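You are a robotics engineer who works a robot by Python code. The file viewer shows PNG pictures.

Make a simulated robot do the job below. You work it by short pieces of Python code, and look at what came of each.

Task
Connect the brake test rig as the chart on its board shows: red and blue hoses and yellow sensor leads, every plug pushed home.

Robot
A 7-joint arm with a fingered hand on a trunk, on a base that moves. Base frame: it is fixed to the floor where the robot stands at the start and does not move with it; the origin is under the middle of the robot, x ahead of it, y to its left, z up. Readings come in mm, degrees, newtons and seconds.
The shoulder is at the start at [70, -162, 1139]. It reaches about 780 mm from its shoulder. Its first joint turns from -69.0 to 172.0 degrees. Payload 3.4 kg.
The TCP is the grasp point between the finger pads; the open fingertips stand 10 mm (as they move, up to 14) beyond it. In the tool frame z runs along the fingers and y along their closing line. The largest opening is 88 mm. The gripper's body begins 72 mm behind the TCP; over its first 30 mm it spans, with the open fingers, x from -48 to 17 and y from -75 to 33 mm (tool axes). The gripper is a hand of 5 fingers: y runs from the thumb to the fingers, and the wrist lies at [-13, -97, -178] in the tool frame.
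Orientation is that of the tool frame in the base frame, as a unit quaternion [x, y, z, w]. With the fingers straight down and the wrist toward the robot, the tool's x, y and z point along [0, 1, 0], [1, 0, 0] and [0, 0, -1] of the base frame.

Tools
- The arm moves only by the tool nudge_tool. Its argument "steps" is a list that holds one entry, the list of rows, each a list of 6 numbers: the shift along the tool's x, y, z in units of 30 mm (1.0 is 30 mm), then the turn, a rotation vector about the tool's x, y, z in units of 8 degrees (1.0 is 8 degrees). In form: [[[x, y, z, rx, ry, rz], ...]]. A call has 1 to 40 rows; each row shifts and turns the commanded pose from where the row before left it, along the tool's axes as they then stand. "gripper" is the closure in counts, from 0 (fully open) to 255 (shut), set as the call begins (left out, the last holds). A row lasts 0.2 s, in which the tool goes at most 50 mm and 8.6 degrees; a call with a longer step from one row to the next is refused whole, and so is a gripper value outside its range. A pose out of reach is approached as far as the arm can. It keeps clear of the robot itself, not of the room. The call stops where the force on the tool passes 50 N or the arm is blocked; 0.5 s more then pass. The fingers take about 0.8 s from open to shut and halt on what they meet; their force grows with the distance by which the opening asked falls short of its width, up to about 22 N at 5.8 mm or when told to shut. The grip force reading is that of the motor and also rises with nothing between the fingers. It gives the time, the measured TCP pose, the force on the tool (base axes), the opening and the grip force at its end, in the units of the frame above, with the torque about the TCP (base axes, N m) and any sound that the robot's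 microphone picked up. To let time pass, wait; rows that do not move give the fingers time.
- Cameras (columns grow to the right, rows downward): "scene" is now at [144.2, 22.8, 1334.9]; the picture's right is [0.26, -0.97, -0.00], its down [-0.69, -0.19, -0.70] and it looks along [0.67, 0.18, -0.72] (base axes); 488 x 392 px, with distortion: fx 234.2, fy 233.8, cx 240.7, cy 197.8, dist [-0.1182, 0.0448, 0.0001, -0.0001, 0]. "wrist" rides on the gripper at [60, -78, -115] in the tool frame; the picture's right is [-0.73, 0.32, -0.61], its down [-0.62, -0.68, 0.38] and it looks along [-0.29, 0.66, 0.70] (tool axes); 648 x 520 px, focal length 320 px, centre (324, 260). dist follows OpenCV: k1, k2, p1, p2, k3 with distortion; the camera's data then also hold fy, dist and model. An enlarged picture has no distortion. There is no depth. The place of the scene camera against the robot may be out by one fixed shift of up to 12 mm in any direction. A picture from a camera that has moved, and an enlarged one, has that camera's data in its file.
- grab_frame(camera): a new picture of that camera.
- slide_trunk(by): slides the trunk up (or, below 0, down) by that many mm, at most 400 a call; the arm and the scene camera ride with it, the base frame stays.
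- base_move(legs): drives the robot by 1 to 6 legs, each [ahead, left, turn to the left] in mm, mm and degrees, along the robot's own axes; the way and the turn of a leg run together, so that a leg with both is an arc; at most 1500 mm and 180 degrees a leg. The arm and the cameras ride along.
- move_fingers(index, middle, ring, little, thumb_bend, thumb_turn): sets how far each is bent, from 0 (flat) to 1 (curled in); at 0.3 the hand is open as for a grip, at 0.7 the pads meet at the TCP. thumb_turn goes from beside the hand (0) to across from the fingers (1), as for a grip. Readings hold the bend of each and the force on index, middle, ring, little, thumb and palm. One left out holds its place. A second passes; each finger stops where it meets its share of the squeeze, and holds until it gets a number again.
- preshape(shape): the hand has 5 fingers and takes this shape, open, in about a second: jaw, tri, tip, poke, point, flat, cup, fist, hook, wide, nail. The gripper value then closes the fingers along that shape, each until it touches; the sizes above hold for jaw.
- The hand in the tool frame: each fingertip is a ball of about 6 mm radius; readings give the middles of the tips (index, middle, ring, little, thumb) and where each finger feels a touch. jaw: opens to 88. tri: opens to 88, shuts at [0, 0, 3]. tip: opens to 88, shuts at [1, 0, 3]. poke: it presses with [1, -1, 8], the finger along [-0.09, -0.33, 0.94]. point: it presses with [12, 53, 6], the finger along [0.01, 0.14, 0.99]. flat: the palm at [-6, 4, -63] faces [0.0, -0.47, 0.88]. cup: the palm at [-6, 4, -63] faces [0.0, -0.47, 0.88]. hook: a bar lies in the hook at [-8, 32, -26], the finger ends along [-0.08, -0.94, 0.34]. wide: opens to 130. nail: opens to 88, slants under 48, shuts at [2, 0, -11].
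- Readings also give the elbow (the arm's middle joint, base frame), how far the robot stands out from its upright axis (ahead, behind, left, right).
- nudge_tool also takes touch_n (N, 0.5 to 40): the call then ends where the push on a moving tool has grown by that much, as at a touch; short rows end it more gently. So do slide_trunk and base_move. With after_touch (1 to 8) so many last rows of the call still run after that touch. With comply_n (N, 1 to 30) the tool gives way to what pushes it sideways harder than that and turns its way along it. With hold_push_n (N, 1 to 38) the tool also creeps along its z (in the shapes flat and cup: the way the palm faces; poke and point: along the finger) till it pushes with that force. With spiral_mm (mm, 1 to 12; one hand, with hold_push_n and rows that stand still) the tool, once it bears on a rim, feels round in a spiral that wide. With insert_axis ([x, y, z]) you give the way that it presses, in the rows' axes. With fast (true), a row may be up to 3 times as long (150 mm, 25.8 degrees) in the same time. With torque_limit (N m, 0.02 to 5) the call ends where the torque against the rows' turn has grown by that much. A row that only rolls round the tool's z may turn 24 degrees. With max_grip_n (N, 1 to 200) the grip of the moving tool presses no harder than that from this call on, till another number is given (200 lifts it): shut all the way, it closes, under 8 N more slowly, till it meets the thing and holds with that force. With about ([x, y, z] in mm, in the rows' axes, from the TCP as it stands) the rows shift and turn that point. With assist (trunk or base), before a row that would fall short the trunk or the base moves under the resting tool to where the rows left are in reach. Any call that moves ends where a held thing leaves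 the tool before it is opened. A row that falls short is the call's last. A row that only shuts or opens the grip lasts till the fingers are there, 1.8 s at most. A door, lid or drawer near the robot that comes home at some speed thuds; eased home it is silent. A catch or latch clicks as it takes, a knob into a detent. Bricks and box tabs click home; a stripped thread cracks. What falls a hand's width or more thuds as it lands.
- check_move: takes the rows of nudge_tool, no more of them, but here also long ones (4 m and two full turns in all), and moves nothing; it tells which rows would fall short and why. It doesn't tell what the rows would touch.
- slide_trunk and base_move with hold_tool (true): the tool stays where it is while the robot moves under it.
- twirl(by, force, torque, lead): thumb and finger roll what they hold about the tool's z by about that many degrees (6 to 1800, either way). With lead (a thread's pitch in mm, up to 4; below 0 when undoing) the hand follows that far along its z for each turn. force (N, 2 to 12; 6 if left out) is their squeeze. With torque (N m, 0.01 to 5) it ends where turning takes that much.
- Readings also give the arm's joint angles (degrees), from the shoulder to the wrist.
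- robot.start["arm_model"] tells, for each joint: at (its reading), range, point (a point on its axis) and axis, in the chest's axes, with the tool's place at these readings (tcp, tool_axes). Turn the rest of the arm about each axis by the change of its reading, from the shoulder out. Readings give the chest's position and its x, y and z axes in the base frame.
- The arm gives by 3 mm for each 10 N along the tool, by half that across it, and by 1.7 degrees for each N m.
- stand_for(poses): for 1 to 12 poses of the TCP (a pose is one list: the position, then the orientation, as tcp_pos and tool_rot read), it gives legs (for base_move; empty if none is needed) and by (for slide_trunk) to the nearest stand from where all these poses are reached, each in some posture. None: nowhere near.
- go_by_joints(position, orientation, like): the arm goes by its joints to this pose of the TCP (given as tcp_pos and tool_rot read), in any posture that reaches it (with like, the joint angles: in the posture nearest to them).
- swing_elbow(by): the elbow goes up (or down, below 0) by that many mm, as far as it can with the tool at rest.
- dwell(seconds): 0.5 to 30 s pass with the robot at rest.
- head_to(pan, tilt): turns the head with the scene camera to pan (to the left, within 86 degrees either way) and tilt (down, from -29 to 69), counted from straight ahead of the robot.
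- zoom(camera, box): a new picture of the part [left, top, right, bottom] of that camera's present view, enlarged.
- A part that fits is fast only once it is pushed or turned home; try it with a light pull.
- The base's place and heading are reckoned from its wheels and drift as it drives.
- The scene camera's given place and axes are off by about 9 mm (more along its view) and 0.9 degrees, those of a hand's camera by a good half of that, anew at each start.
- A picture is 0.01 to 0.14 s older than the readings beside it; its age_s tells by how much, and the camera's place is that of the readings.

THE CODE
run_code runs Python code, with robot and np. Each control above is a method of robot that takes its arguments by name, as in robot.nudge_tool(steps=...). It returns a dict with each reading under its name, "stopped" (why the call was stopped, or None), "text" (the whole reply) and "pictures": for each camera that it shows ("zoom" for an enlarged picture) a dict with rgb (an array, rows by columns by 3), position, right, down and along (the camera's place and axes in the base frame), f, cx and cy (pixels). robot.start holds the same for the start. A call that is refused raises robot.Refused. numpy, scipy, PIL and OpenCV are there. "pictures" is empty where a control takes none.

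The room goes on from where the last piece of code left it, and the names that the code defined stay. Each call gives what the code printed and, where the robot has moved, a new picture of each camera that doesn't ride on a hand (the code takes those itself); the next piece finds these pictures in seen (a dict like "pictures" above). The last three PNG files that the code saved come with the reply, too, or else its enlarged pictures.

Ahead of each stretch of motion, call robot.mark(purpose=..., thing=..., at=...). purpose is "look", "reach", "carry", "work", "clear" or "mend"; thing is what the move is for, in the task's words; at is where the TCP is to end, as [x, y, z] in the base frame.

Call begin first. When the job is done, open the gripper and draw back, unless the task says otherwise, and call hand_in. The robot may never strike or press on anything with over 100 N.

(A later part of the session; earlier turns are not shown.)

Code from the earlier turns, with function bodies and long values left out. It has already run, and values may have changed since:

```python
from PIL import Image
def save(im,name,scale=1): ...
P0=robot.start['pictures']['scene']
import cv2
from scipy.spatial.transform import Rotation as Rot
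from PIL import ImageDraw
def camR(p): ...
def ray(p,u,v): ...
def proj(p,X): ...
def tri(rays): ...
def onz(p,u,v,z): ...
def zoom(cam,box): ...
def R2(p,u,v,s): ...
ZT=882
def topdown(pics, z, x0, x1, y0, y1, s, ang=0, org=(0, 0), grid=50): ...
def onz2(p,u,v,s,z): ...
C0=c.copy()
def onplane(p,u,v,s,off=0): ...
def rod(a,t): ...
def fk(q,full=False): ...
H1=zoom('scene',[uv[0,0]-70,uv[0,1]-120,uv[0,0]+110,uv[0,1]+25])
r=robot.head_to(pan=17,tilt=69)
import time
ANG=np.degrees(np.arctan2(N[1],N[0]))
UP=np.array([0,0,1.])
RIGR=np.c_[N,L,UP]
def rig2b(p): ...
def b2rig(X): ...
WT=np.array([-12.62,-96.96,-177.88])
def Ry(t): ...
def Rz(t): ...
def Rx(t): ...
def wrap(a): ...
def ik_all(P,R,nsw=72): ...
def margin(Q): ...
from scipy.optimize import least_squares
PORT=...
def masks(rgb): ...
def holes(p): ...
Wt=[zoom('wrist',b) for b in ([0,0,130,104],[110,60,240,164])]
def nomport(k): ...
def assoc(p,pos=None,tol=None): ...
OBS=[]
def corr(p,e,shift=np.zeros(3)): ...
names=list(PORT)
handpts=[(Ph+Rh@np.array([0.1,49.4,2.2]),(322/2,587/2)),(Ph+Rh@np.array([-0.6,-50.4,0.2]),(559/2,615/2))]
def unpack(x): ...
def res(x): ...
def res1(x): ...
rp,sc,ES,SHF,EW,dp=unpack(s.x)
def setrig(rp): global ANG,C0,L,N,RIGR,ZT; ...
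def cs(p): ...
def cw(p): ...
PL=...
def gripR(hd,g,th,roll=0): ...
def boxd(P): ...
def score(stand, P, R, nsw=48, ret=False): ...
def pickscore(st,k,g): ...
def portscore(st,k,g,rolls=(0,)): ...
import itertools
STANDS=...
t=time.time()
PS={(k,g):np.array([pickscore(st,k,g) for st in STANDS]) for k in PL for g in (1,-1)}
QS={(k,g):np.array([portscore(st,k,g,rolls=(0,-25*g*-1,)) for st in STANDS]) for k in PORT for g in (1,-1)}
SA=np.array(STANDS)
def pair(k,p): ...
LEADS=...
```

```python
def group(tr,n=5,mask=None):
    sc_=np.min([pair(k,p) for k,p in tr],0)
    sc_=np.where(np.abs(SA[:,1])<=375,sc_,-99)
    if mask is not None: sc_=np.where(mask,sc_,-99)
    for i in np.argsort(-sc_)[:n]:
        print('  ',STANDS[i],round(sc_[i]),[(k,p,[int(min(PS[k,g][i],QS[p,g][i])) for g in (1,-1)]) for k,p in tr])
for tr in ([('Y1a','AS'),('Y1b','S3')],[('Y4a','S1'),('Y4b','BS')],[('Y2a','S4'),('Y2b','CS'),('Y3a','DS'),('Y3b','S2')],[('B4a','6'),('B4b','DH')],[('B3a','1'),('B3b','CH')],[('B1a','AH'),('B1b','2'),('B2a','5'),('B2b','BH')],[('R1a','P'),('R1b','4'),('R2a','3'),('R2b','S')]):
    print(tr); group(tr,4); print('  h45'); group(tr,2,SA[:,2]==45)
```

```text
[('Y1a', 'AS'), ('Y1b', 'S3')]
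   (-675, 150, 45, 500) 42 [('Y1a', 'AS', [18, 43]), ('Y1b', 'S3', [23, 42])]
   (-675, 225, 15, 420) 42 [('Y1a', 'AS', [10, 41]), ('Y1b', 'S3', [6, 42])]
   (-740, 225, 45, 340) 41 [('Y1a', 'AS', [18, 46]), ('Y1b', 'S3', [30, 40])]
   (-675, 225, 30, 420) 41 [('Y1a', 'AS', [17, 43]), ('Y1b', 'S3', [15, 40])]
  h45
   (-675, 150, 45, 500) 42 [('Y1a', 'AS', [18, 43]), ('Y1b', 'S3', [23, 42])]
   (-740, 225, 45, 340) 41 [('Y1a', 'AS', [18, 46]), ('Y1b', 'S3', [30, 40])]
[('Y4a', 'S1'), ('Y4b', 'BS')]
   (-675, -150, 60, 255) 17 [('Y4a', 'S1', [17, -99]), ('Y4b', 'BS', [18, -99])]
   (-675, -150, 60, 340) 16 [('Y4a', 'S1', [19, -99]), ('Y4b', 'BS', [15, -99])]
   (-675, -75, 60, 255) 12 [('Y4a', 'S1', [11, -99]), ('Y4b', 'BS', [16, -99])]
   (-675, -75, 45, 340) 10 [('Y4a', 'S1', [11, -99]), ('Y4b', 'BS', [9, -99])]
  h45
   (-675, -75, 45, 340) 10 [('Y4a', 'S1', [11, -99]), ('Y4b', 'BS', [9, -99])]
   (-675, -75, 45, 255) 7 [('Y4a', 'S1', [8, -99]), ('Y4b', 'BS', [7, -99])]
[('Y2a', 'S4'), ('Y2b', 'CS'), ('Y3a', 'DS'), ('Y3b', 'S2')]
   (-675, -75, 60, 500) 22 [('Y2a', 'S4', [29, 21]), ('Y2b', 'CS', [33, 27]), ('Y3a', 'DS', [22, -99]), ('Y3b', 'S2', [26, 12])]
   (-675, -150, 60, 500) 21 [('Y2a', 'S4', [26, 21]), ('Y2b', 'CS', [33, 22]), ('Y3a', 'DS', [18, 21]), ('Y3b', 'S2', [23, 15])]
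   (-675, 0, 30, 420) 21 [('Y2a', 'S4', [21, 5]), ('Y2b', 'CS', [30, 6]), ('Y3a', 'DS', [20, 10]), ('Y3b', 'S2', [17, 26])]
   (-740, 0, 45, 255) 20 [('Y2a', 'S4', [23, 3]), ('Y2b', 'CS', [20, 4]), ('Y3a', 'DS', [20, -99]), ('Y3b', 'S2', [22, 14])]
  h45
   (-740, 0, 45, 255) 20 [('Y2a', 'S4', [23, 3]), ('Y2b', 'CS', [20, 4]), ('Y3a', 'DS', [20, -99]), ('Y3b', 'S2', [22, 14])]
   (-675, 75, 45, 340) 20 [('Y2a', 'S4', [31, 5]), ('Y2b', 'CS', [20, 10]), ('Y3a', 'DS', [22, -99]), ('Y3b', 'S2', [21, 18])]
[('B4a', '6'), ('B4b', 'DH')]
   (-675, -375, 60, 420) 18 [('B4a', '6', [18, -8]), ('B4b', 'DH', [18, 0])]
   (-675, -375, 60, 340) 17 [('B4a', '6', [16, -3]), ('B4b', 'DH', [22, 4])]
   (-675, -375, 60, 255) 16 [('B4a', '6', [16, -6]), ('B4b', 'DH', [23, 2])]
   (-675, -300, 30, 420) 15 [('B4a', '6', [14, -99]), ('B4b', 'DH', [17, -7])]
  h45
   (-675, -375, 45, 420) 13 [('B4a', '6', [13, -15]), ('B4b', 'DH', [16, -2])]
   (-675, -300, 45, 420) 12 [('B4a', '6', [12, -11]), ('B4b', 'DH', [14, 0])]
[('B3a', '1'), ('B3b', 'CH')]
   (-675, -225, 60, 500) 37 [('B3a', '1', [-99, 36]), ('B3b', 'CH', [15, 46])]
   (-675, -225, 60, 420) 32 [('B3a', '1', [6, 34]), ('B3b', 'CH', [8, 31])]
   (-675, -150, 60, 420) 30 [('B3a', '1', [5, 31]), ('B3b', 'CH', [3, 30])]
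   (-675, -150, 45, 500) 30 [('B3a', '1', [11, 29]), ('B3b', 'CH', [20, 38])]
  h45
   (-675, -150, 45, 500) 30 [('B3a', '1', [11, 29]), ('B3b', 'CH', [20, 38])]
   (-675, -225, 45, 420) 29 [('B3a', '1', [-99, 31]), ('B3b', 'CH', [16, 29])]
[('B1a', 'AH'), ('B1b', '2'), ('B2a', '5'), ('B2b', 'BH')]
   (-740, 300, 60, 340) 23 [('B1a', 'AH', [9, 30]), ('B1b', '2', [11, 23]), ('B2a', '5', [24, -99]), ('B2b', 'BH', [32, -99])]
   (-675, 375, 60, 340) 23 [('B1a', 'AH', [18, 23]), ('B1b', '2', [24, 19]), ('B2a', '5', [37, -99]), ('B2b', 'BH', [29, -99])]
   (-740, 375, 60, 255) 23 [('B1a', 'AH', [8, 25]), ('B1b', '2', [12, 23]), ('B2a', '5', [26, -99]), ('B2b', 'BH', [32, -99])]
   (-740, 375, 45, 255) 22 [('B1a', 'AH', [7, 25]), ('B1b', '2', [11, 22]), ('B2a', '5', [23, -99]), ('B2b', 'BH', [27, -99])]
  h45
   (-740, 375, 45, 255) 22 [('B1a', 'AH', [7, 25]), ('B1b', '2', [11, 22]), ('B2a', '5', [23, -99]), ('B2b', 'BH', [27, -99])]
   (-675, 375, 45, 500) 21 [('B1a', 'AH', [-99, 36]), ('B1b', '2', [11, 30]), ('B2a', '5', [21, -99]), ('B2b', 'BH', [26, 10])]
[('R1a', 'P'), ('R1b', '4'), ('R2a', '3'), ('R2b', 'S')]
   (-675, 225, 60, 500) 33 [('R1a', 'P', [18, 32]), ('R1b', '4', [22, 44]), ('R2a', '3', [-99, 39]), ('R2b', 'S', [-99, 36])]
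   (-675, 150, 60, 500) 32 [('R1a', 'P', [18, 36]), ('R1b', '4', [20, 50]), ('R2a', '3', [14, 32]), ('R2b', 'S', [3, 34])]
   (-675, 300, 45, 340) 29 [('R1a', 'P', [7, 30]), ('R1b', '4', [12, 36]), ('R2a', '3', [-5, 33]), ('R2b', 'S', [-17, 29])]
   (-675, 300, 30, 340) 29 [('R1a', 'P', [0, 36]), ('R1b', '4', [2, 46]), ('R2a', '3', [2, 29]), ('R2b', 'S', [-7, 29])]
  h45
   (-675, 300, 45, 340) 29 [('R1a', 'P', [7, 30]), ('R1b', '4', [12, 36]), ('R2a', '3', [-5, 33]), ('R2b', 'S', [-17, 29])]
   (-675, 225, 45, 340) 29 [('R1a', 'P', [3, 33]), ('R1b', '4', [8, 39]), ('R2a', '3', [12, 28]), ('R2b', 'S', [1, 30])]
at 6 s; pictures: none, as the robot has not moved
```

```python
rd=r
def upd(r):
    global rd
    rd=r
    if r.get('stopped'): print('STOPPED:',r['stopped'])
    return r
def pose(r=None):
    r=r or rd; return np.array(r['tcp_pos'],float),Rot.from_quat(r['tool_rot']).as_matrix()
def show(r=None):
    r=r or rd; P,R=pose(r)
    print('t',r['time_s'],'tcp(rig)',b2rig(P).round(1),'F(rig)',(np.array(r['ft_force'])@RIGR).round(1),'w',r['width'],'gf',r['grasp_force'],'ff',r['finger forces'],'q',r['joint angles'],'elbow',b2rig(r['elbow']).round(0))
    for ln in r['text'].split('\n'):
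        if ln.split(':')[0] not in ('time_s','tcp_pos','tool_rot','ft_force','wrist_torque','width','grasp_force','shape','bend','finger forces','fingertips','joint angles','elbow','trunk travel left (down, up)','robot x, y, heading','stands out','chest position','chest axes','head pan, tilt'): print('   >',ln)
def stand_now():
    x,y,h=rd['robot x, y, heading']; p=b2rig([x,y,rd['chest position'][2]]); return (p[0],p[1],h-ANG,p[2])
def leg_to(a,l,h):
    s=stand_now(); d=Rz(np.radians(s[2])).T@np.array([a-s[0],l-s[1],0]); t=np.radians(h-s[2])
    V=np.eye(2) if abs(t)<1e-4 else np.array([[np.sin(t),-(1-np.cos(t))],[1-np.cos(t),np.sin(t)]])/t
    v=np.linalg.solve(V,d[:2]); return [float(round(v[0],1)),float(round(v[1],1)),float(round(h-s[2],1))]
print(stand_now(),leg_to(-730,225,45))
robot.mark(purpose='reach',thing='yellow sensor lead for RUEDA A',at=rig2b([-185,180,545]).tolist())
upd(robot.base_move(legs=[leg_to(-730,225,45)])); show()
upd(robot.slide_trunk(by=float(340-stand_now()[3]))); show()
upd(robot.head_to(pan=-50,tilt=42)); print(stand_now())
```

```text
(np.float64(-755.6983616232296), np.float64(-8.11501924592121), np.float64(-16.528633867906365), np.float64(254.1797905153503)) [86.3, 230.6, 61.5]
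t 9.6 tcp(rig) [-183.4  193.   459.8] F(rig) [-0.  -0.5 -0.9] w 88.1 gf 0.0 ff [0.1, 0.0, 0.1, 0.1, 0.0, 0.1] q [11.6, 143.5, -2.8, 68.7, 148.5, -80.7, -14.9] elbow [-447.   21.  501.]
t 11.2 tcp(rig) [-182.2  192.3  546.2] F(rig) [ 0.  -0.2  0.4] w 88.1 gf 0.0 ff [0.0, 0.1, 0.1, 0.1, 0.0, 0.0] q [11.6, 143.5, -2.9, 68.7, 148.5, -80.6, -14.9] elbow [-448.   23.  587.]
(np.float64(-731.8032461562055), np.float64(229.46156515754564), np.float64(46.37136613209364), np.float64(341.0797905153504))
at 13 s; pictures: scene
```

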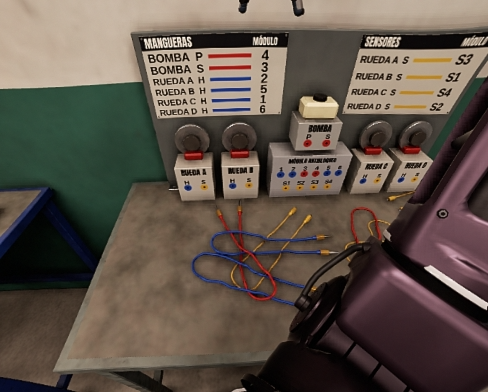

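```python
EPO=0; RPS=[np.r_[C0,ANG]]
OB=[dict(cam=c,p=p,m=m,ep=0,hd=0.2) for c,p,m in OBS]
H1d={k:v for k,v in H1.items() if k!='rgb'}
DP=np.zeros((20,2)); SC=0.
def cs(p): return corr(p,ES,Rz(np.radians(p.get('hd',0.2)))@SHF)
def cc(p): return cw(p) if p.get('cam')=='wrist' else cs(p)
def snap(cam,box=None):
    p=dict(zoom(cam,box) if box is not None else robot.grab_frame(camera=cam)['pictures'][cam]); p['cam']=cam; p['hd']=rd['robot x, y, heading'][2]; p['ep']=EPO
    p['tcp']=pose(); return p
def snap_at(cam,X,half,full=None):
    """enlarged picture around base point X; half = half width in mm"""
    full=full or snap(cam); q=cc(full); uv=proj(q,X)[0]; h,w=full['rgb'].shape[:2]
    hw=max(w/12,min(w/2,half*full['f']/((X-q['position'])@q['along']))); hh=hw*h/w
    u=np.clip(uv[0],hw,w-hw);v=np.clip(uv[1],hh,h-hh)
    return snap(cam,[u-hw,v-hh,u+hw,v+hh])
def portpos(k): return rig2b(np.r_[0,(np.array(PORT[k])+DP[names.index(k)])*(1+SC)])
def addobs(p,tol=45,only=None):
    m=assoc(cc(p),portpos,tol)
    if only is not None: m=[a for a in m if a[0] in only]
    if m: OB.append(dict(cam=p['cam'][0],p={k:v for k,v in p.items() if k!='rgb'},m=m,ep=EPO,hd=p['hd']))
    return [(k,)+tuple(np.round((np.array([u,v])-proj(cc(p),portpos(k))[0])/p['f']*np.linalg.norm(portpos(k)-p['position']),1)) for k,u,v in m]
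def newepoch():
    global EPO
    EPO+=1; RPS.append(RPS[-1].copy())
def ba(verbose=True):
    global ES,SHF,EW,DP,SC
    ne=len(RPS); no=len(OB)
    def unp(x): return x[0],x[1:8],x[8:11],x[11:18],x[18:58].reshape(-1,2),x[58:].reshape(-1,4)
    def f(x):
        sc,es,sh,ew,dp,rps=unp(x); r=[]
        for o in OB:
            rp=rps[o['ep']];R=Rz(np.radians(rp[3]));p=o['p']
            q=corr(p,es,Rz(np.radians(o['hd']))@sh) if o['cam']=='s' else corr(p,ew)
            idx=[names.index(a[0]) for a in o['m']]
            X=rp[:3]+(np.c_[np.zeros(len(idx)),PARR[idx]+dp[idx]]*(1+sc))@R.T
            dist=np.linalg.norm(X-q['position'],axis=1)[:,None]
            e=(proj(q,X)-np.array([a[1:] for a in o['m']]))/p['f']*dist  # mm
            # each picture shares a pose noise
            mu=e.mean(0); sg=(0.5+0.0012*dist.mean())
            r+=list(((e-mu)/(0.1+0.0005*dist)).ravel())+list(mu/sg)
        r+=list(((proj(corr(H1d,es,sh),[h[0] for h in handpts])-np.array([h[1] for h in handpts]))/H1d['f']/0.003).ravel())
        r+=list(es/[6,6,15,.6,.6,.6,.01])+list(sh/6)+list(ew/[3,3,6,.35,.35,.35,.005])+list(dp.ravel()/0.7)+[sc/0.01]
        r+=list((rps[1:,2]-rps[:-1,2])/0.7)+list(((rps[1:]-rps[:-1])[:,[0,1,3]]/[40,40,3]).ravel())
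        return np.array(r)
    x=np.r_[SC,ES,SHF,EW,DP.ravel(),np.ravel(RPS)]
    s=least_squares(f,x,loss='soft_l1',f_scale=2.,x_scale='jac',max_nfev=25); SC,ES,SHF,EW,DP,rps=unp(s.x)
    for i in range(ne): RPS[i]=rps[i].copy()
    setrig(RPS[EPO])
    if verbose:
        sd=unp(np.sqrt(np.diag(np.linalg.inv(s.jac.T@s.jac))))
        print('rig',RPS[EPO],'+-',sd[5][EPO],'sc',round(SC,4),'cost',round(s.cost,1),len(s.fun)); print(' ES',ES,SHF,'\n EW',EW,'+-',sd[3])
PARR=np.array([PORT[k] for k in names],float)
newepoch()
full=snap('scene')
for l,h in ((305,58),(0,120),(-305,58)):
    print(addobs(snap_at('scene',rig2b([0,l,h]),160,full)))
ba(); print(np.round(stand_now(),1))
def tcp_for(Pb,R,pin=np.array([0.5,0,4.5])): return Pb-R@pin
Rg=RIGR@gripR(-42,-1,38); Pg=tcp_for(rig2b([-76,59,7]),Rg)
st=stand_now(); print(score(st,b2rig(Pg),RIGR.T@Rg,ret=True), score(st,np.array([-12,352,58.]),gripR(0,-1,38),ret=True))
```

```text
[('BH', np.float64(5.8), np.float64(1.3)), ('AH', np.float64(5.8), np.float64(0.1)), ('BS', np.float64(5.9), np.float64(1.7)), ('AS', np.float64(5.8), np.float64(0.6))]
[('6', np.float64(9.0), np.float64(4.4)), ('5', np.float64(8.4), np.float64(4.0)), ('2', np.float64(6.8), np.float64(3.0)), ('1', np.float64(6.5), np.float64(2.6)), ('S', np.float64(8.9), np.float64(2.6)), ('P', np.float64(7.9), np.float64(2.2)), ('4', np.float64(7.8), np.float64(3.6)), ('3', np.float64(7.3), np.float64(3.3)), ('S4', np.float64(8.2), np.float64(4.1)), ('S3', np.float64(7.6), np.float64(3.6)), ('S2', np.float64(7.1), np.float64(3.2)), ('S1', np.float64(6.6), np.float64(2.7))]
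[('DH', np.float64(14.3), np.float64(7.2)), ('CH', np.float64(10.8), np.float64(5.5)), ('DS', np.float64(16.1), np.float64(8.0)), ('CS', np.float64(11.9), np.float64(6.1))]
rig [715.014 212.742 883.105  16.019] +- [6.354 1.638 4.95  0.152] sc 0.0027 cost 4.8 242
 ES [ -5.503   3.515 -22.98   -0.421  -0.05    0.316  -0.003] [2.443 1.941 0.913] 
 EW [-0.938 -0.758  3.782  0.031 -0.007 -0.047  0.001] +- [2.712 2.659 4.373 0.252 0.284 0.197 0.005]
[-727.6  226.3   47.1  342.4]
(np.float64(43.094078883322695), array([ -4.862, 102.292, -54.758, 100.906, -16.826, -32.56 ,  91.571])) (np.float64(58.8892409995606), array([ 62.973,  69.832, -80.379,  78.092,  74.662, -22.111, -40.62 ]))
at 13 s; pictures: 047_zoom.png, 048_zoom.png, 049_zoom.png
```

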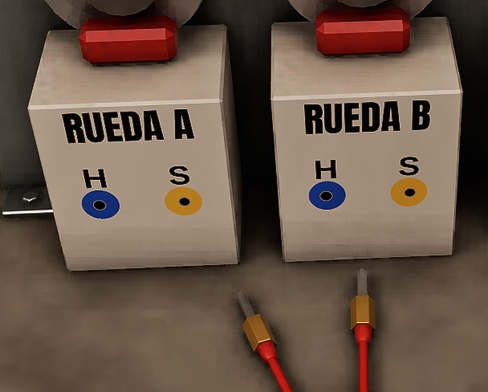

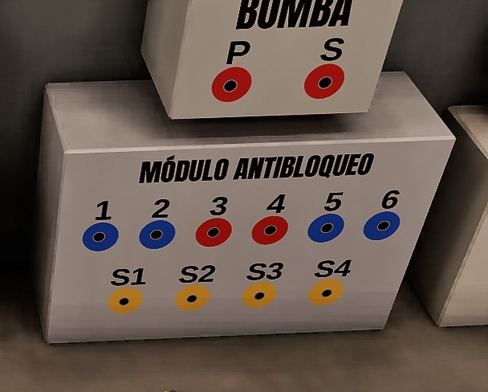

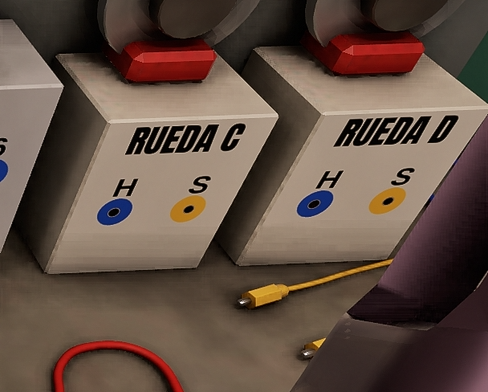

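```python
from scipy.spatial.transform import Slerp
HS=[((64,-87,-125),24),((-13,-97,-178),42),((-13,-64,-134),36),((-14,-20,-88),30),((-14,15,-65),25),((-36,0,-72),14),((5,-25,-58),17),((5,-22,-28),8),((5,28,-50),9),((4,26,-25),8),((-8,22,-27),7),((-8,3,-27),7),((-22,20,-31),7),((-22,3,-31),7),((-34,17,-39),7),((-33,3,-39),7)]
HSP=np.array([h[0] for h in HS],float);HSR=np.array([h[1] for h in HS],float)
BOX=[((0,-129,0),(100,129,167)),((0,-66,188),(100,66,278)),((15,-55,278),(100,55,340)),((0,171,0),(100,438,136)),((0,-438,0),(100,-171,136)),((25,171,136),(100,438,260)),((25,-438,136),(100,-171,260)),((95,-480,0),(130,480,530)),((-500,-650,-60),(140,650,0))]
def envd(X):
    X=np.atleast_2d(X); out=[]
    for lo,hi in BOX:
        q=np.maximum(np.array(lo)-X,X-np.array(hi)); out.append(np.linalg.norm(np.maximum(q,0),axis=1)+np.minimum(q.max(1),0))
    return np.min(out,0)
def handclear(P,R): return (envd(b2rig(P+HSP@R.T))-HSR).min()
def chestT():
    return np.array(rd['chest position'],float),np.array(rd['chest axes'],float).T
def fkb(q,full=False):
    c,Rc=chestT(); o=fk(q,True)
    return (c+Rc@o[0],Rc@o[1],c+o[2]@Rc.T) if full else (c+Rc@o[0],Rc@o[1])
def ikb(P,R,nsw=90):
    c,Rc=chestT(); Q,El=ik_all(Rc.T@(P-c),Rc.T@R,nsw)
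    if len(Q)==0: return Q,np.zeros(0)
    W=Rc.T@(P+R@WT-c)
    m=np.minimum(margin(Q),(envd(b2rig(c+El@Rc.T))-70)/3); m=np.minimum(m,(np.minimum(boxd(El),boxd((El+W)/2))-60)/2)
    return Q,m
def path(wps,v=32.,w=7.5,rad=40.,start=None,ease=True):
    """wps: list of (P,R). Rounded polyline, rows limited to v mm and w deg."""
    P,R=start or pose(); Ps=np.array([P]+[a[0] for a in wps]); Rs=Rot.from_matrix(np.array([R]+[a[1] for a in wps]))
    seg=np.maximum(np.linalg.norm(np.diff(Ps,axis=0),axis=1),np.degrees((Rs[:-1].inv()*Rs[1:]).magnitude())*v/w)+1e-6
    s=np.r_[0,np.cumsum(seg)]; n=max(int(s[-1]*2),20); ss=np.linspace(0,s[-1],n)
    PP=np.c_[[np.interp(ss,s,Ps[:,i]) for i in range(3)]].T; QQ=Slerp(s,Rs)(ss).as_quat()
    for i in range(1,n):
        if QQ[i]@QQ[i-1]<0: QQ[i]*=-1
    k=int(min(rad,s[-1]/3)/(s[-1]/n)/2)
    if len(wps)>1 and k>0:
        def sm(A):
            B=np.vstack([2*A[0]-A[k:0:-1],A,2*A[-1]-A[-2:-k-2:-1]]); ker=np.ones(2*k+1)/(2*k+1)
            return np.c_[[np.convolve(B[:,i],ker,'valid') for i in range(A.shape[1])]].T
        PP=sm(sm(PP));QQ=sm(sm(QQ));QQ/=np.linalg.norm(QQ,axis=1)[:,None]
    RR=Rot.from_quat(QQ)
    d=np.r_[0,np.cumsum(np.maximum(np.linalg.norm(np.diff(PP,axis=0),axis=1)/v,np.degrees((RR[:-1].inv()*RR[1:]).magnitude())/w)+1e-9)]
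    m=int(np.ceil(d[-1]))
    wts=np.ones(max(m,1))
    if ease and m>=2: wts=np.r_[0.5,np.ones(max(m-1,1)),0.55,0.25] if m>3 else np.r_[0.6,np.ones(m-1),0.4]
    t=np.cumsum(wts)/wts.sum()*d[-1]; t=np.minimum(t,d[-1])
    Pn=np.c_[[np.interp(t,d,PP[:,i]) for i in range(3)]].T; Rn=Slerp(d,RR)(t).as_matrix()
    return [(P,R)]+list(zip(Pn,Rn))
def torows(ps):
    return [[float(x) for x in np.r_[Ra.T@(Pb-Pa)/30,np.degrees(Rot.from_matrix(Ra.T@Rb).as_rotvec())/8]] for (Pa,Ra),(Pb,Rb) in zip(ps[:-1],ps[1:])]
def check(ps,verbose=True):
    rows=torows(ps); t=robot.check_move(steps=[rows[:40]])['text']
    if verbose: print(len(rows),'rows; hand clearance',round(min(handclear(*p) for p in ps),1),'|',t.split('fingertips at')[0].strip())
    return t.startswith('every row is in reach')
Phov=Pg+rig2b([-45,25,110])-C0
ps=path([(Phov,Rg)]); check(ps)
Q,m=ikb(Phov,Rg); qc=np.array(rd['joint angles'])
for i in np.argsort(np.abs(Q-qc).max(1)-m)[:3]:
    print(Q[i].round(),m[i].round())
q1=Q[np.argsort(np.abs(Q-qc).max(1)-m)[0]]
for t in np.linspace(0,1,9):
    P,R=fkb(qc+(q1-qc)*t); print(b2rig(P).round(),round(handclear(P,R)))
```

```text
16 rows; hand clearance 102.5 | every row is in reach
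[ 108.  119. -116.  125.   34.  -55.    9.] 19.0
[ 102.  118. -113.  125.   33.  -53.   12.] 19.0
[ 114.  121. -119.  125.   35.  -57.    5.] 19.0
[-181.  199.  548.] 239
[-157.   92.  502.] 212
[-151.    1.  440.] 180
[-152.  -62.  367.] 142
[-153.  -92.  293.] 122
[-149.  -89.  224.] 103
[-140.  -55.  169.] 100
[-129.    6.  133.] 99
[-123.   86.  121.] 102
at 13 s; pictures: scene
```

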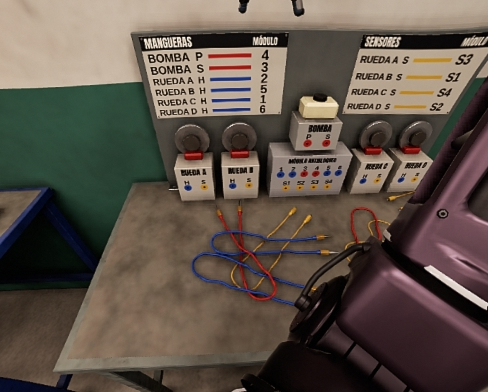

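```python
def run(ps,**kw):
    rows=torows(ps)
    for i in range(0,len(rows),40):
        r=upd(robot.nudge_tool(steps=[rows[i:i+40]],**kw))
        if r.get('stopped'): break
    P,R=pose(); e=ps[-1][0]-P
    print('err',(e@RIGR).round(1),np.degrees(Rot.from_matrix(R.T@ps[-1][1]).magnitude()).round(2),end=' '); show(); return r
robot.mark(purpose='reach',thing='yellow sensor lead, plug for RUEDA A S',at=Pg.tolist())
run(ps,gripper=170); print(rd['fingertips'])
w=snap('wrist'); save(w['rgb'],'a.png',1.5); print(addobs(w))
```

```text
err [-0.3 -1.2 -0. ] 0.33 t 17.3 tcp(rig) [-122.5   86.8  120.9] F(rig) [0.6 0.2 0.5] w 28.9 gf 0.1 ff [0.0, 0.1, 0.1, 0.0, 0.0, 0.0] q [48.2, 114.9, -80.7, 125.5, 19.3, -41.4, 46.5] elbow [-397.  -90.  410.]
   > joints allow a turn about the tool's z of: [40.0, -300.0]
[[0.5, 19.5, 2.8], [-6.8, -2.9, -39.7], [-20.5, -6.1, -45.7], [-31.2, -7.2, -51.9], [0.0, -21.4, 3.1]]
[('BH', np.float64(-0.3), np.float64(-1.8)), ('2', np.float64(-0.2), np.float64(-0.6)), ('5', np.float64(-0.5), np.float64(-0.1)), ('P', np.float64(1.2), np.float64(0.1)), ('4', np.float64(-0.4), np.float64(-0.3)), ('S', np.float64(1.2), np.float64(0.7)), ('AS', np.float64(-0.2), np.float64(-2.6)), ('BS', np.float64(-0.4), np.float64(-1.4)), ('S1', np.float64(-0.7), np.float64(-0.9)), ('S2', np.float64(-0.7), np.float64(-0.8)), ('S3', np.float64(-0.9), np.float64(-0.6)), ('S4', np.float64(-1.0), np.float64(-0.4))]
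at 17 s; pictures: scene, a.png
```

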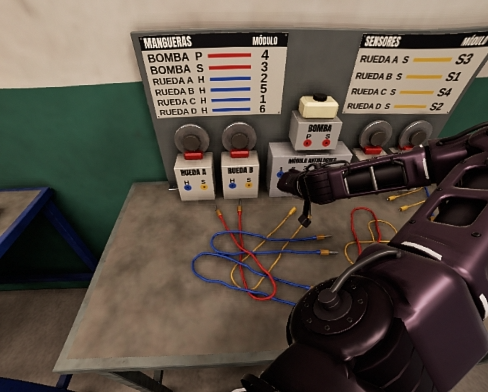

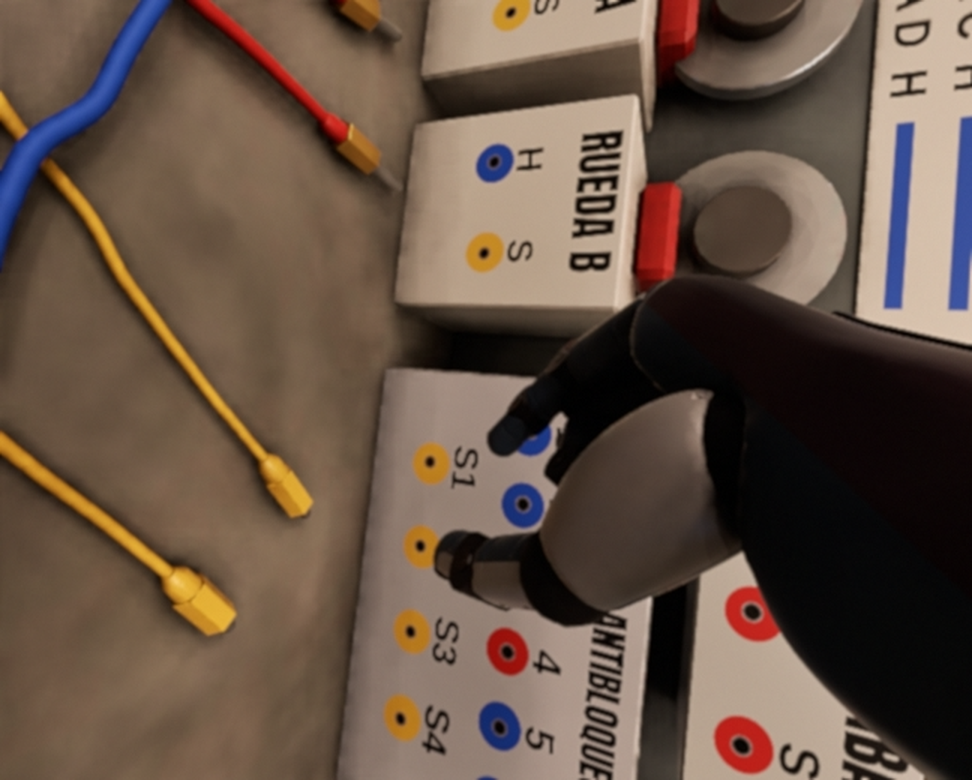

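```python
for l,h in ((230,58),(40,70),(-50,70)): addobs(snap_at('wrist',rig2b([0,l,h]),70,w))
ba()
pa=snap_at('wrist',rig2b([-76,59,6]),40,w); pb=snap_at('wrist',rig2b([-115,19,6]),35,w)
save(np.hstack([pa['rgb'],pb['rgb']]),'a.png')
full=snap('scene'); pc=snap_at('scene',rig2b([-90,40,6]),50,full); save(pc['rgb'],'b.png',2)
```

```text
rig [713.238 212.622 883.251  16.   ] +- [3.088 1.47  2.498 0.129] sc 0.0014 cost 6.4 292
 ES [ -5.954   3.015 -24.379  -0.579  -0.059   0.314  -0.001] [1.766 1.87  1.908] 
 EW [-0.83  -0.403  4.588  0.005 -0.131 -0.088 -0.002] +- [1.969 1.387 3.396 0.134 0.163 0.068 0.005]
at 17 s; pictures: a.png, b.png
```

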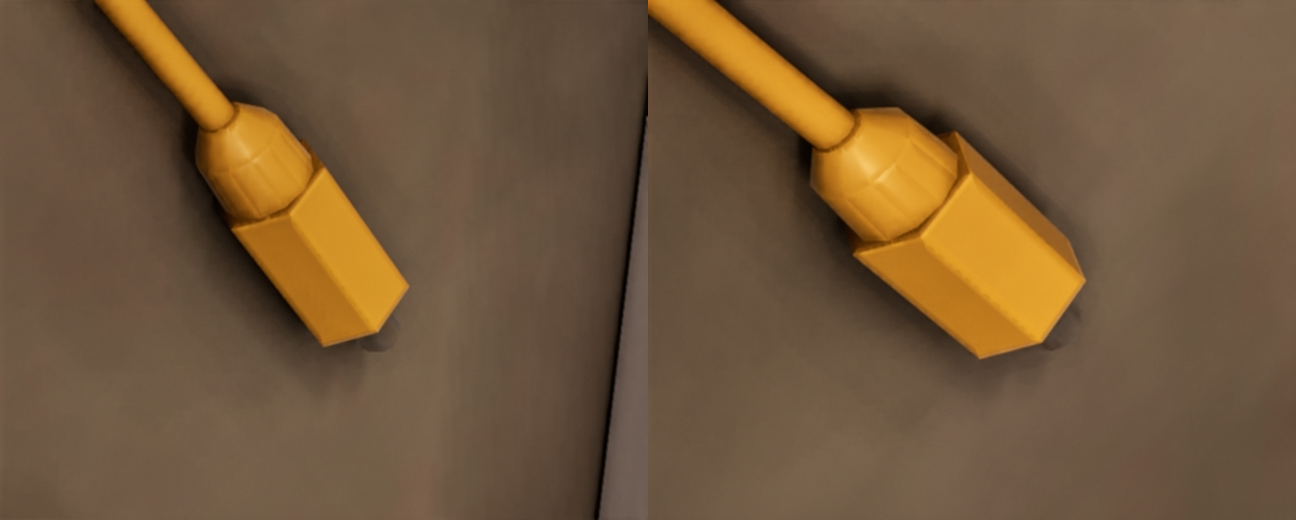

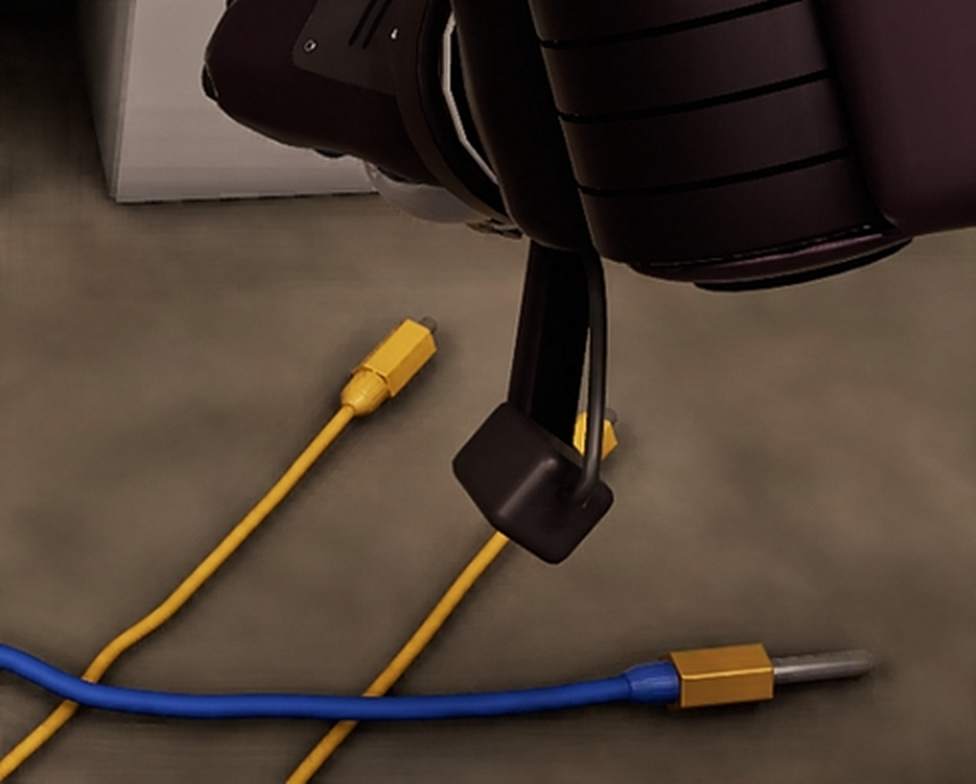

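```python
def hexv(Rh,x,k,roll=0): a=np.radians(60*k+roll); return np.array([x,Rh*np.cos(a),Rh*np.sin(a)])
# k=0 left side,1 top-left,2 top-right,3 right side (seen along the heading)
VA=[(-1,3,232,227),(-1,2,290,215),(-1,1,324,167),(1,3,324,347),(1,2,377,332),(1,1,409,286)]
VB=[(-1,3,205,254),(-1,2,273,233),(-1,1,323,172),(-1,0,309,132),(1,3,332,358),(1,2,394,343),(1,1,437,281),(1,0,421,243)]
def f(x):
    Rh,Lh=x[:2];r=[]
    for p,V,y in ((pa,VA,x[2:5]),(pb,VB,x[5:8])):
        X=np.array([rig2b(np.array([y[0],y[1],Rh*.866])+Rz(np.radians(y[2]))@hexv(Rh,e*Lh/2,k)) for e,k,_,_ in V])
        r+=list((proj(cw(p),X)-np.array([v[2:] for v in V])).ravel())
    return np.array(r)
s=least_squares(f,[7,24,-76,59,-42,-115,19,-43]);print(s.x,s.fun.round(1))
ZB=snap_at('scene',rig2b([-193,0,7]),30,full); ZB2=snap_at('scene',rig2b([-250,0,7]),30,full); save(np.hstack([ZB['rgb'],Wt[1]['rgb'][128:]]),'a.png',1.3)
# pin tip of Y4a,b in the first wrist view
for (u,v) in ((63,277),(91,284),(163,309),(192,324),(47,386),(76,394),(149,415),(180,428)): print(b2rig(onz(cw(Wt[1]),u,v,ZT+6)).round(1),end=' ')
```

```text
[   6.836   23.879  -78.01    61.19   -43.402 -115.663   20.657  -45.504] [-0.1  1.6 -0.7 -1.9  0.6  0.4  0.  -0.6  0.5 -0.1 -0.3  0.8  1.4 -1.7  0.3  1.8  0.3  0.8 -1.5 -1.6  0.3  1.  -0.1 -0.3  0.2  1.8 -1.  -2. ]
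[ -39.2 -289.5    6. ] [ -34.9 -298.     6. ] [ -26.9 -322.1    6. ] [ -26. -333.    6.] [ -92.6 -306.7    6. ] [ -89.1 -315.5    6. ] [ -80.6 -338.6    6. ] [ -78.7 -349.5    6. ]
at 17 s; pictures: a.png
```

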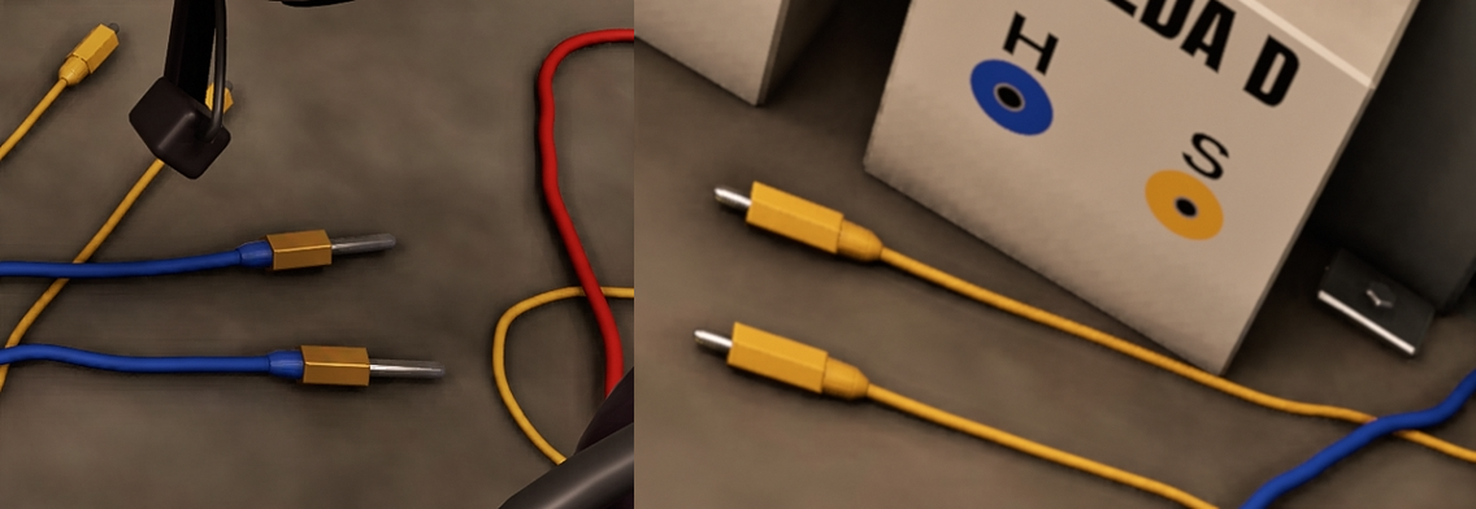

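```python
PIN=np.array([0.3,-0.7,3.0])
def grasp_pose(a,l,hd,g,th=38,z=6.5,back=0,roll=0):
    R=RIGR@gripR(hd,g,th,roll); h=np.array([np.cos(np.radians(hd)),np.sin(np.radians(hd)),0])
    return rig2b(np.array([a,l,z])-back*h)-R@PIN,R
Pg,Rg=grasp_pose(-78.0,61.2,-43.4,-1)
ps=path([(Pg+UP*22,Rg)],v=25); check(ps); run(ps)
w=snap('wrist'); print(addobs(w,15))
pa2=snap_at('wrist',rig2b([-78,61,10]),35,w); save(np.hstack([w['rgb'],pa2['rgb']]),'a.png')
```

```text
7 rows; hand clearance 40.3 | every row is in reach
err [-1.3 -1.  -1.1] 0.34 t 19.1 tcp(rig) [-77.4  63.8  32.1] F(rig) [ 0.4 -0.1 -0.4] w 28.9 gf 0.0 ff [0.0, 0.0, 0.0, 0.0, 0.1, 0.0] q [51.0, 102.3, -95.1, 106.4, 2.4, -33.9, 60.7] elbow [-356.  -70.  366.]
   > joints allow a turn about the tool's z of: [50.0, -20.0]
[('BH', np.float64(1.3), np.float64(1.1)), ('3', np.float64(0.9), np.float64(0.7)), ('4', np.float64(1.0), np.float64(0.7)), ('BS', np.float64(1.0), np.float64(0.9)), ('S3', np.float64(0.9), np.float64(0.5))]
at 19 s; pictures: scene, a.png
```

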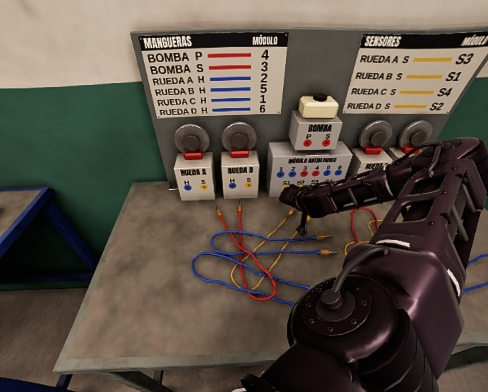

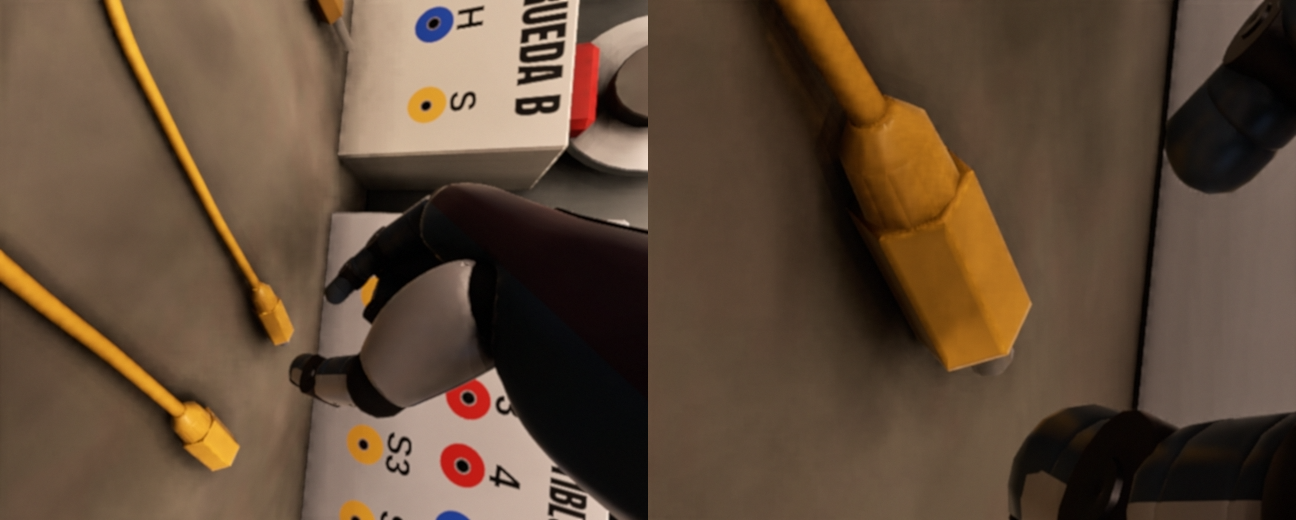

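```python
for X in (portpos('BS'),portpos('S3'),portpos('3')): addobs(snap_at('wrist',X,45,w),15)
ba()
MOD={'y':dict(Rh=6.9,Lh=24.,pr=2.0,pl=10.,boot=[(-12,5.5),(-19.5,5.5),(-24,2.6)]),
     'h':dict(Rh=8.1,Lh=24.,pr=2.8,pl=28.,boot=[(-12,5.8),(-19,5.2),(-25,3.6)])}
def inside(M,X):
    x=X[...,0];r=np.hypot(X[...,1],X[...,2]);a=np.arctan2(X[...,2],X[...,1])
    hx=(np.abs(x)<M['Lh']/2-.15)&(r*np.cos((a%(np.pi/3))-np.pi/6)<M['Rh']*.866-.15)
    bx=np.array(M['boot'])[::-1]; b=(x<=bx[-1,0])&(x>bx[0,0])&(r<np.interp(x,bx[:,0],bx[:,1])-.3)
    return hx|b
def edges(M,c,pin=True):
    """visible edge samples in plug frame; c camera in plug frame. returns pts,tangents,kind"""
    P=[];T=[];K=[];H=M['Lh']/2
    fv=[np.array([0,np.cos(np.radians(60*k+30)),np.sin(np.radians(60*k+30))])@c>M['Rh']*.866 for k in range(6)]
    def seg(a,b,n,kind):
        for t in (np.arange(n)+.5)/n: P.append(a+(b-a)*t);T.append((b-a)/np.linalg.norm(b-a));K.append(kind)
    for k in range(6):
        if fv[k] or fv[k-1]: seg(hexv(M['Rh'],-H,k),hexv(M['Rh'],H,k),14,0 if fv[k]!=fv[k-1] else 1)
        for e in (-1,1):
            ev=e*c[0]>H
            if fv[k] or ev: seg(hexv(M['Rh'],e*H,k),hexv(M['Rh'],e*H,k+1),6,0 if fv[k]!=ev else 1)
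    u=np.array([0,-c[2],c[1]]);u/=np.linalg.norm(u)
    for sg in (1,-1):
        (x0,r0),(x1,r1)=M['boot'][:2]; seg(np.r_[x0-.5,0,0]+sg*u*r0,np.r_[x1,0,0]+sg*u*r1,5,2)
        if pin: seg(np.r_[H+1,0,0]+sg*u*M['pr'],np.r_[H+M['pl']-3,0,0]+sg*u*M['pr'],int(M['pl']/2),3)
    P=np.array(P);T=np.array(T);K=np.array(K);d=c-P;d/=np.linalg.norm(d,axis=1)[:,None]
    hid=inside(M,P[:,None]+d[:,None]*np.arange(.6,40,.6)[None,:,None]).any(1)
    return P[~hid],T[~hid],K[~hid]
def plugmask(rgb,kind):
    hsv=cv2.cvtColor(cv2.GaussianBlur(rgb,(3,3),0),cv2.COLOR_RGB2HSV).astype(int);h,s,v=hsv[...,0],hsv[...,1],hsv[...,2]
    return (h>8)&(h<30)&(s>165)&(v>45)
def overlay(p,M,Pp,Rp,extra=(),sc=1):
    q=cc(p); c=Rp.T@(q['position']-Pp); E,T,K=edges(M,c); uv=proj(q,Pp+E@Rp.T)
    I=Image.fromarray(p['rgb']); 
    if sc!=1: I=I.resize((int(I.width*sc),int(I.height*sc)),Image.LANCZOS)
    d=ImageDraw.Draw(I)
    for (u,v) in (uv+.5)*sc-.5: d.ellipse([u-1,v-1,u+1,v+1],fill=(0,255,255))
    for X,col in [(Pp+Rp[:,0]*(M['Lh']/2+M['pl']),(255,0,255))]+[(X,(0,255,0)) for X in extra]:
        u,v=(proj(q,X)[0]+.5)*sc-.5; d.line([u-5,v,u+5,v],fill=col);d.line([u,v-5,u,v+5],fill=col)
    return np.array(I)
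def fitplug(pics,kind,posefn,x0,prior,ranges=(1.6,1.2,.8,.5,.35,.3),coarse=None,dims=None,verbose=True):
    M=dict(MOD[kind]); x=np.array(x0,float); ms=[plugmask(p['rgb'],kind) for p in pics]; qs=[cc(p) for p in pics]
    if coarse is not None:
        Hh=M['Lh']/2; G=np.array([hexv(M['Rh']*rr,xx,k) for xx in np.linspace(-Hh,Hh,7) for k in range(6) for rr in (1,.5)])
        V=np.array([hexv(M['Rh'],e*Hh,k) for e in (-1,1) for k in range(6)]); Bt=np.array([hexv(r*1.05,xx,k) for xx,r in M['boot'] for k in range(6)])
        small=[cv2.resize(m.astype(np.float32),None,fx=.25,fy=.25,interpolation=cv2.INTER_AREA) for m in ms]
        dark=[cv2.resize((p['rgb'].max(2)<45).astype(np.float32),None,fx=.25,fy=.25,interpolation=cv2.INTER_AREA) for p in pics]
        def sco(x):
            Pp,Rp=posefn(x);t=0
            for q,m,dk in zip(qs,small,dark):
                im=np.zeros(m.shape,np.uint8)
                for A in ((V,Bt) if kind=='y' else (V,)):
                    cv2.fillConvexPoly(im,cv2.convexHull(((proj(q,Pp+A@Rp.T)+.5)*4-8).astype(np.int32)),1,8,4)
                t+=((m-0.8*(1-m)*(1-dk))*im).sum()/(im.sum()+1)
            return t-0.01*np.sum(np.array(prior(x))**2)
        for sc_ in (1,.4,.15):
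            best=max((x+np.array(d)*sc_ for d in itertools.product(*[np.linspace(-c,c,7) if c else [0] for c in coarse])),key=sco); x=best
    ims=[cv2.GaussianBlur(np.sqrt(p['rgb'].astype(np.float32))*16,(0,0),1.0) for p in pics]
    for rg in ranges:
        Pp,Rp=posefn(x);obs=[]
        for q,im,m in zip(qs,ims,ms):
            E,T,K=edges(M,Rp.T@(q['position']-Pp),pin=(kind=='h')); X=Pp+E@Rp.T; uv=proj(q,X); t=proj(q,X+.1*T@Rp.T)-uv; t/=np.linalg.norm(t,axis=1)[:,None]; n=np.c_[-t[:,1],t[:,0]]
            pxmm=q['f']/((Pp-q['position'])@q['along']); k=max(3,int(rg*pxmm)); ss=np.arange(-k-1,k+2)
            prof=0
            for tt in (-2,0,2):
                g=(uv[:,None]+n[:,None]*ss[None,:,None]+tt*t[:,None]).astype(np.float32); prof=prof+cv2.remap(im,g[...,0],g[...,1],cv2.INTER_LINEAR)/3
            gr=np.linalg.norm(prof[:,2:]-prof[:,:-2],axis=2); grw=gr*np.exp(-.5*(ss[1:-1]/(k*.9))**2)
            j=grw.argmax(1); ar=np.arange(len(j)); jj=np.clip(j,1,gr.shape[1]-2); a,b,c=gr[ar,jj-1],gr[ar,jj],gr[ar,jj+1]
            off=ss[1:-1][jj]+np.clip((a-c)/(2*(a-2*b+c)-1e-9),-1,1); pt=uv+n*off[:,None]
            def mk(o): g=np.round(pt+n*o).astype(int); return m[np.clip(g[:,1],0,m.shape[0]-1),np.clip(g[:,0],0,m.shape[1]-1)]
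            m1,m2=mk(4),mk(-4); inb=(uv>3).all(1)&(uv[:,0]<m.shape[1]-3)&(uv[:,1]<m.shape[0]-3)
            ok=inb&(j==jj)&(b>np.where(K==1,3,6))&np.where(K==1,m1&m2,np.where(K==3,~m1&~m2,(m1|m2) if kind=='y' else ((m1|m2)|(K==2))))
            obs.append((q,E[ok],pt[ok],n[ok],pxmm,np.where(K[ok]>=2,.6,1.),len(E)))
        def f(x):
            Pp,Rp=posefn(x)
            return np.concatenate([((proj(q,Pp+E@Rp.T)-pt)*n).sum(1)/pxmm/.15*wt for q,E,pt,n,pxmm,wt,_ in obs]+[prior(x)])
        s=least_squares(f,x,loss='cauchy',f_scale=max(1,rg*2.5)); x=s.x
    r=f(x); npr=len(prior(x)); inl=(np.abs(r[:len(r)-npr])<1.5).sum()
    if verbose: print('fit',x.round(2),'inliers',inl,'of',sum(o[-1] for o in obs))
    return x
def tablefn(kind):
    def fn(x): return rig2b([x[0],x[1],MOD[kind]['Rh']*.866+x[3]]),RIGR@Rz(np.radians(x[2]))@Ry(np.radians(x[5]))@Rx(np.radians(x[4]))
    return fn
def fittable(pics,kind,a,l,hd,coarse=(4,4,6),sz=.3):
    return fitplug(pics,kind,tablefn(kind),[a,l,hd,0,0,0],lambda x:np.array([x[3]/sz*3,x[4]/3,x[5]/1]),coarse=tuple(coarse)+(0,0,0))
for pics in ([pa],[pa2],[pa,pa2]):
    x=fittable(pics,'y',-78,61,-43.4,sz=.3 if len(pics)==1 else 10)
save(np.hstack([overlay(p,MOD['y'],*tablefn('y')(x)) for p in (pa,pa2)]),'a.png')
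print(proj(cw(pa2),pose()[0]+pose()[1]@np.array(rd['fingertips'][0])))
```

```text
rig [712.158 212.541 884.017  15.993] +- [2.987 1.436 1.933 0.126] sc -0.0004 cost 9.7 316
 ES [ -4.781   3.23  -24.45   -0.635  -0.058   0.318  -0.001] [3.007 1.896 2.414] 
 EW [-1.785 -1.257  3.456 -0.057  0.017 -0.12  -0.   ] +- [1.748 1.295 3.264 0.12  0.146 0.066 0.004]
fit [-78.93  61.82 -43.03  -0.01   0.57  -0.  ] inliers 79 of 110
fit [-79.36  61.49 -42.92  -0.02  -0.36  -0.46] inliers 62 of 109
fit [-77.96  61.5  -43.08  -0.81   0.84  -0.29] inliers 133 of 218
[[560.327 134.688]]
at 19 s; pictures: a.png
```

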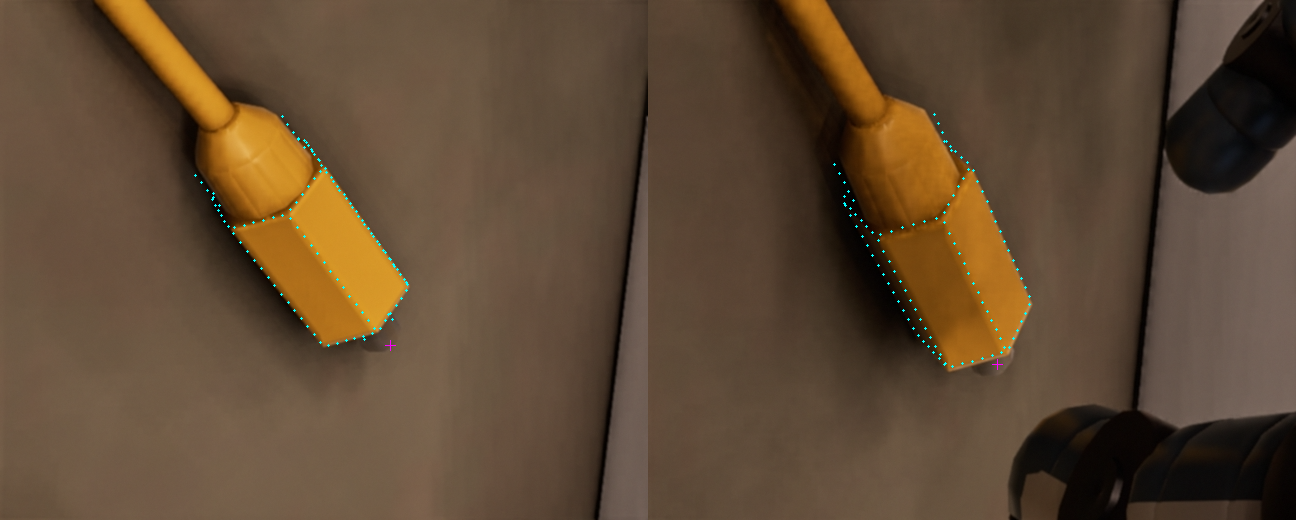

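```python
Pg,Rg=grasp_pose(-78.3,61.5,-43.1,-1)
def pinpt(r=None):
    r=r or rd; P,R=pose(r); ft=np.array(r['fingertips']); return P+R@((ft[0]+ft[4])/2)
ps=path([(Pg+UP*5,Rg),(Pg-UP*2.5,Rg)],v=4,rad=0,ease=False); run(ps,touch_n=2.0); print('pinch',b2rig(pinpt()),rd['fingertips'])
w=snap('wrist'); p1=snap_at('wrist',pinpt(),35,w); save(np.hstack([w['rgb'],p1['rgb']]),'a.png')
```

```text
err [0.9 0.2 1.4] 0.42 t 20.9 tcp(rig) [-79.9  62.9   5.2] F(rig) [-0.2  1.5  0.6] w 28.9 gf 0.0 ff [0.1, 0.0, 0.0, 0.1, 0.3, 0.0] q [51.1, 99.2, -99.0, 103.6, -3.2, -33.9, 67.1] elbow [-347.  -64.  348.]
   > joints allow a turn about the tool's z of: [50.0, -20.0]
pinch [-79.403  61.119   2.697] [[0.5, 19.5, 2.8], [-6.8, -2.9, -39.7], [-20.5, -6.1, -45.7], [-31.2, -7.2, -51.9], [0.0, -21.4, 3.1]]
at 21 s; pictures: scene, a.png
```

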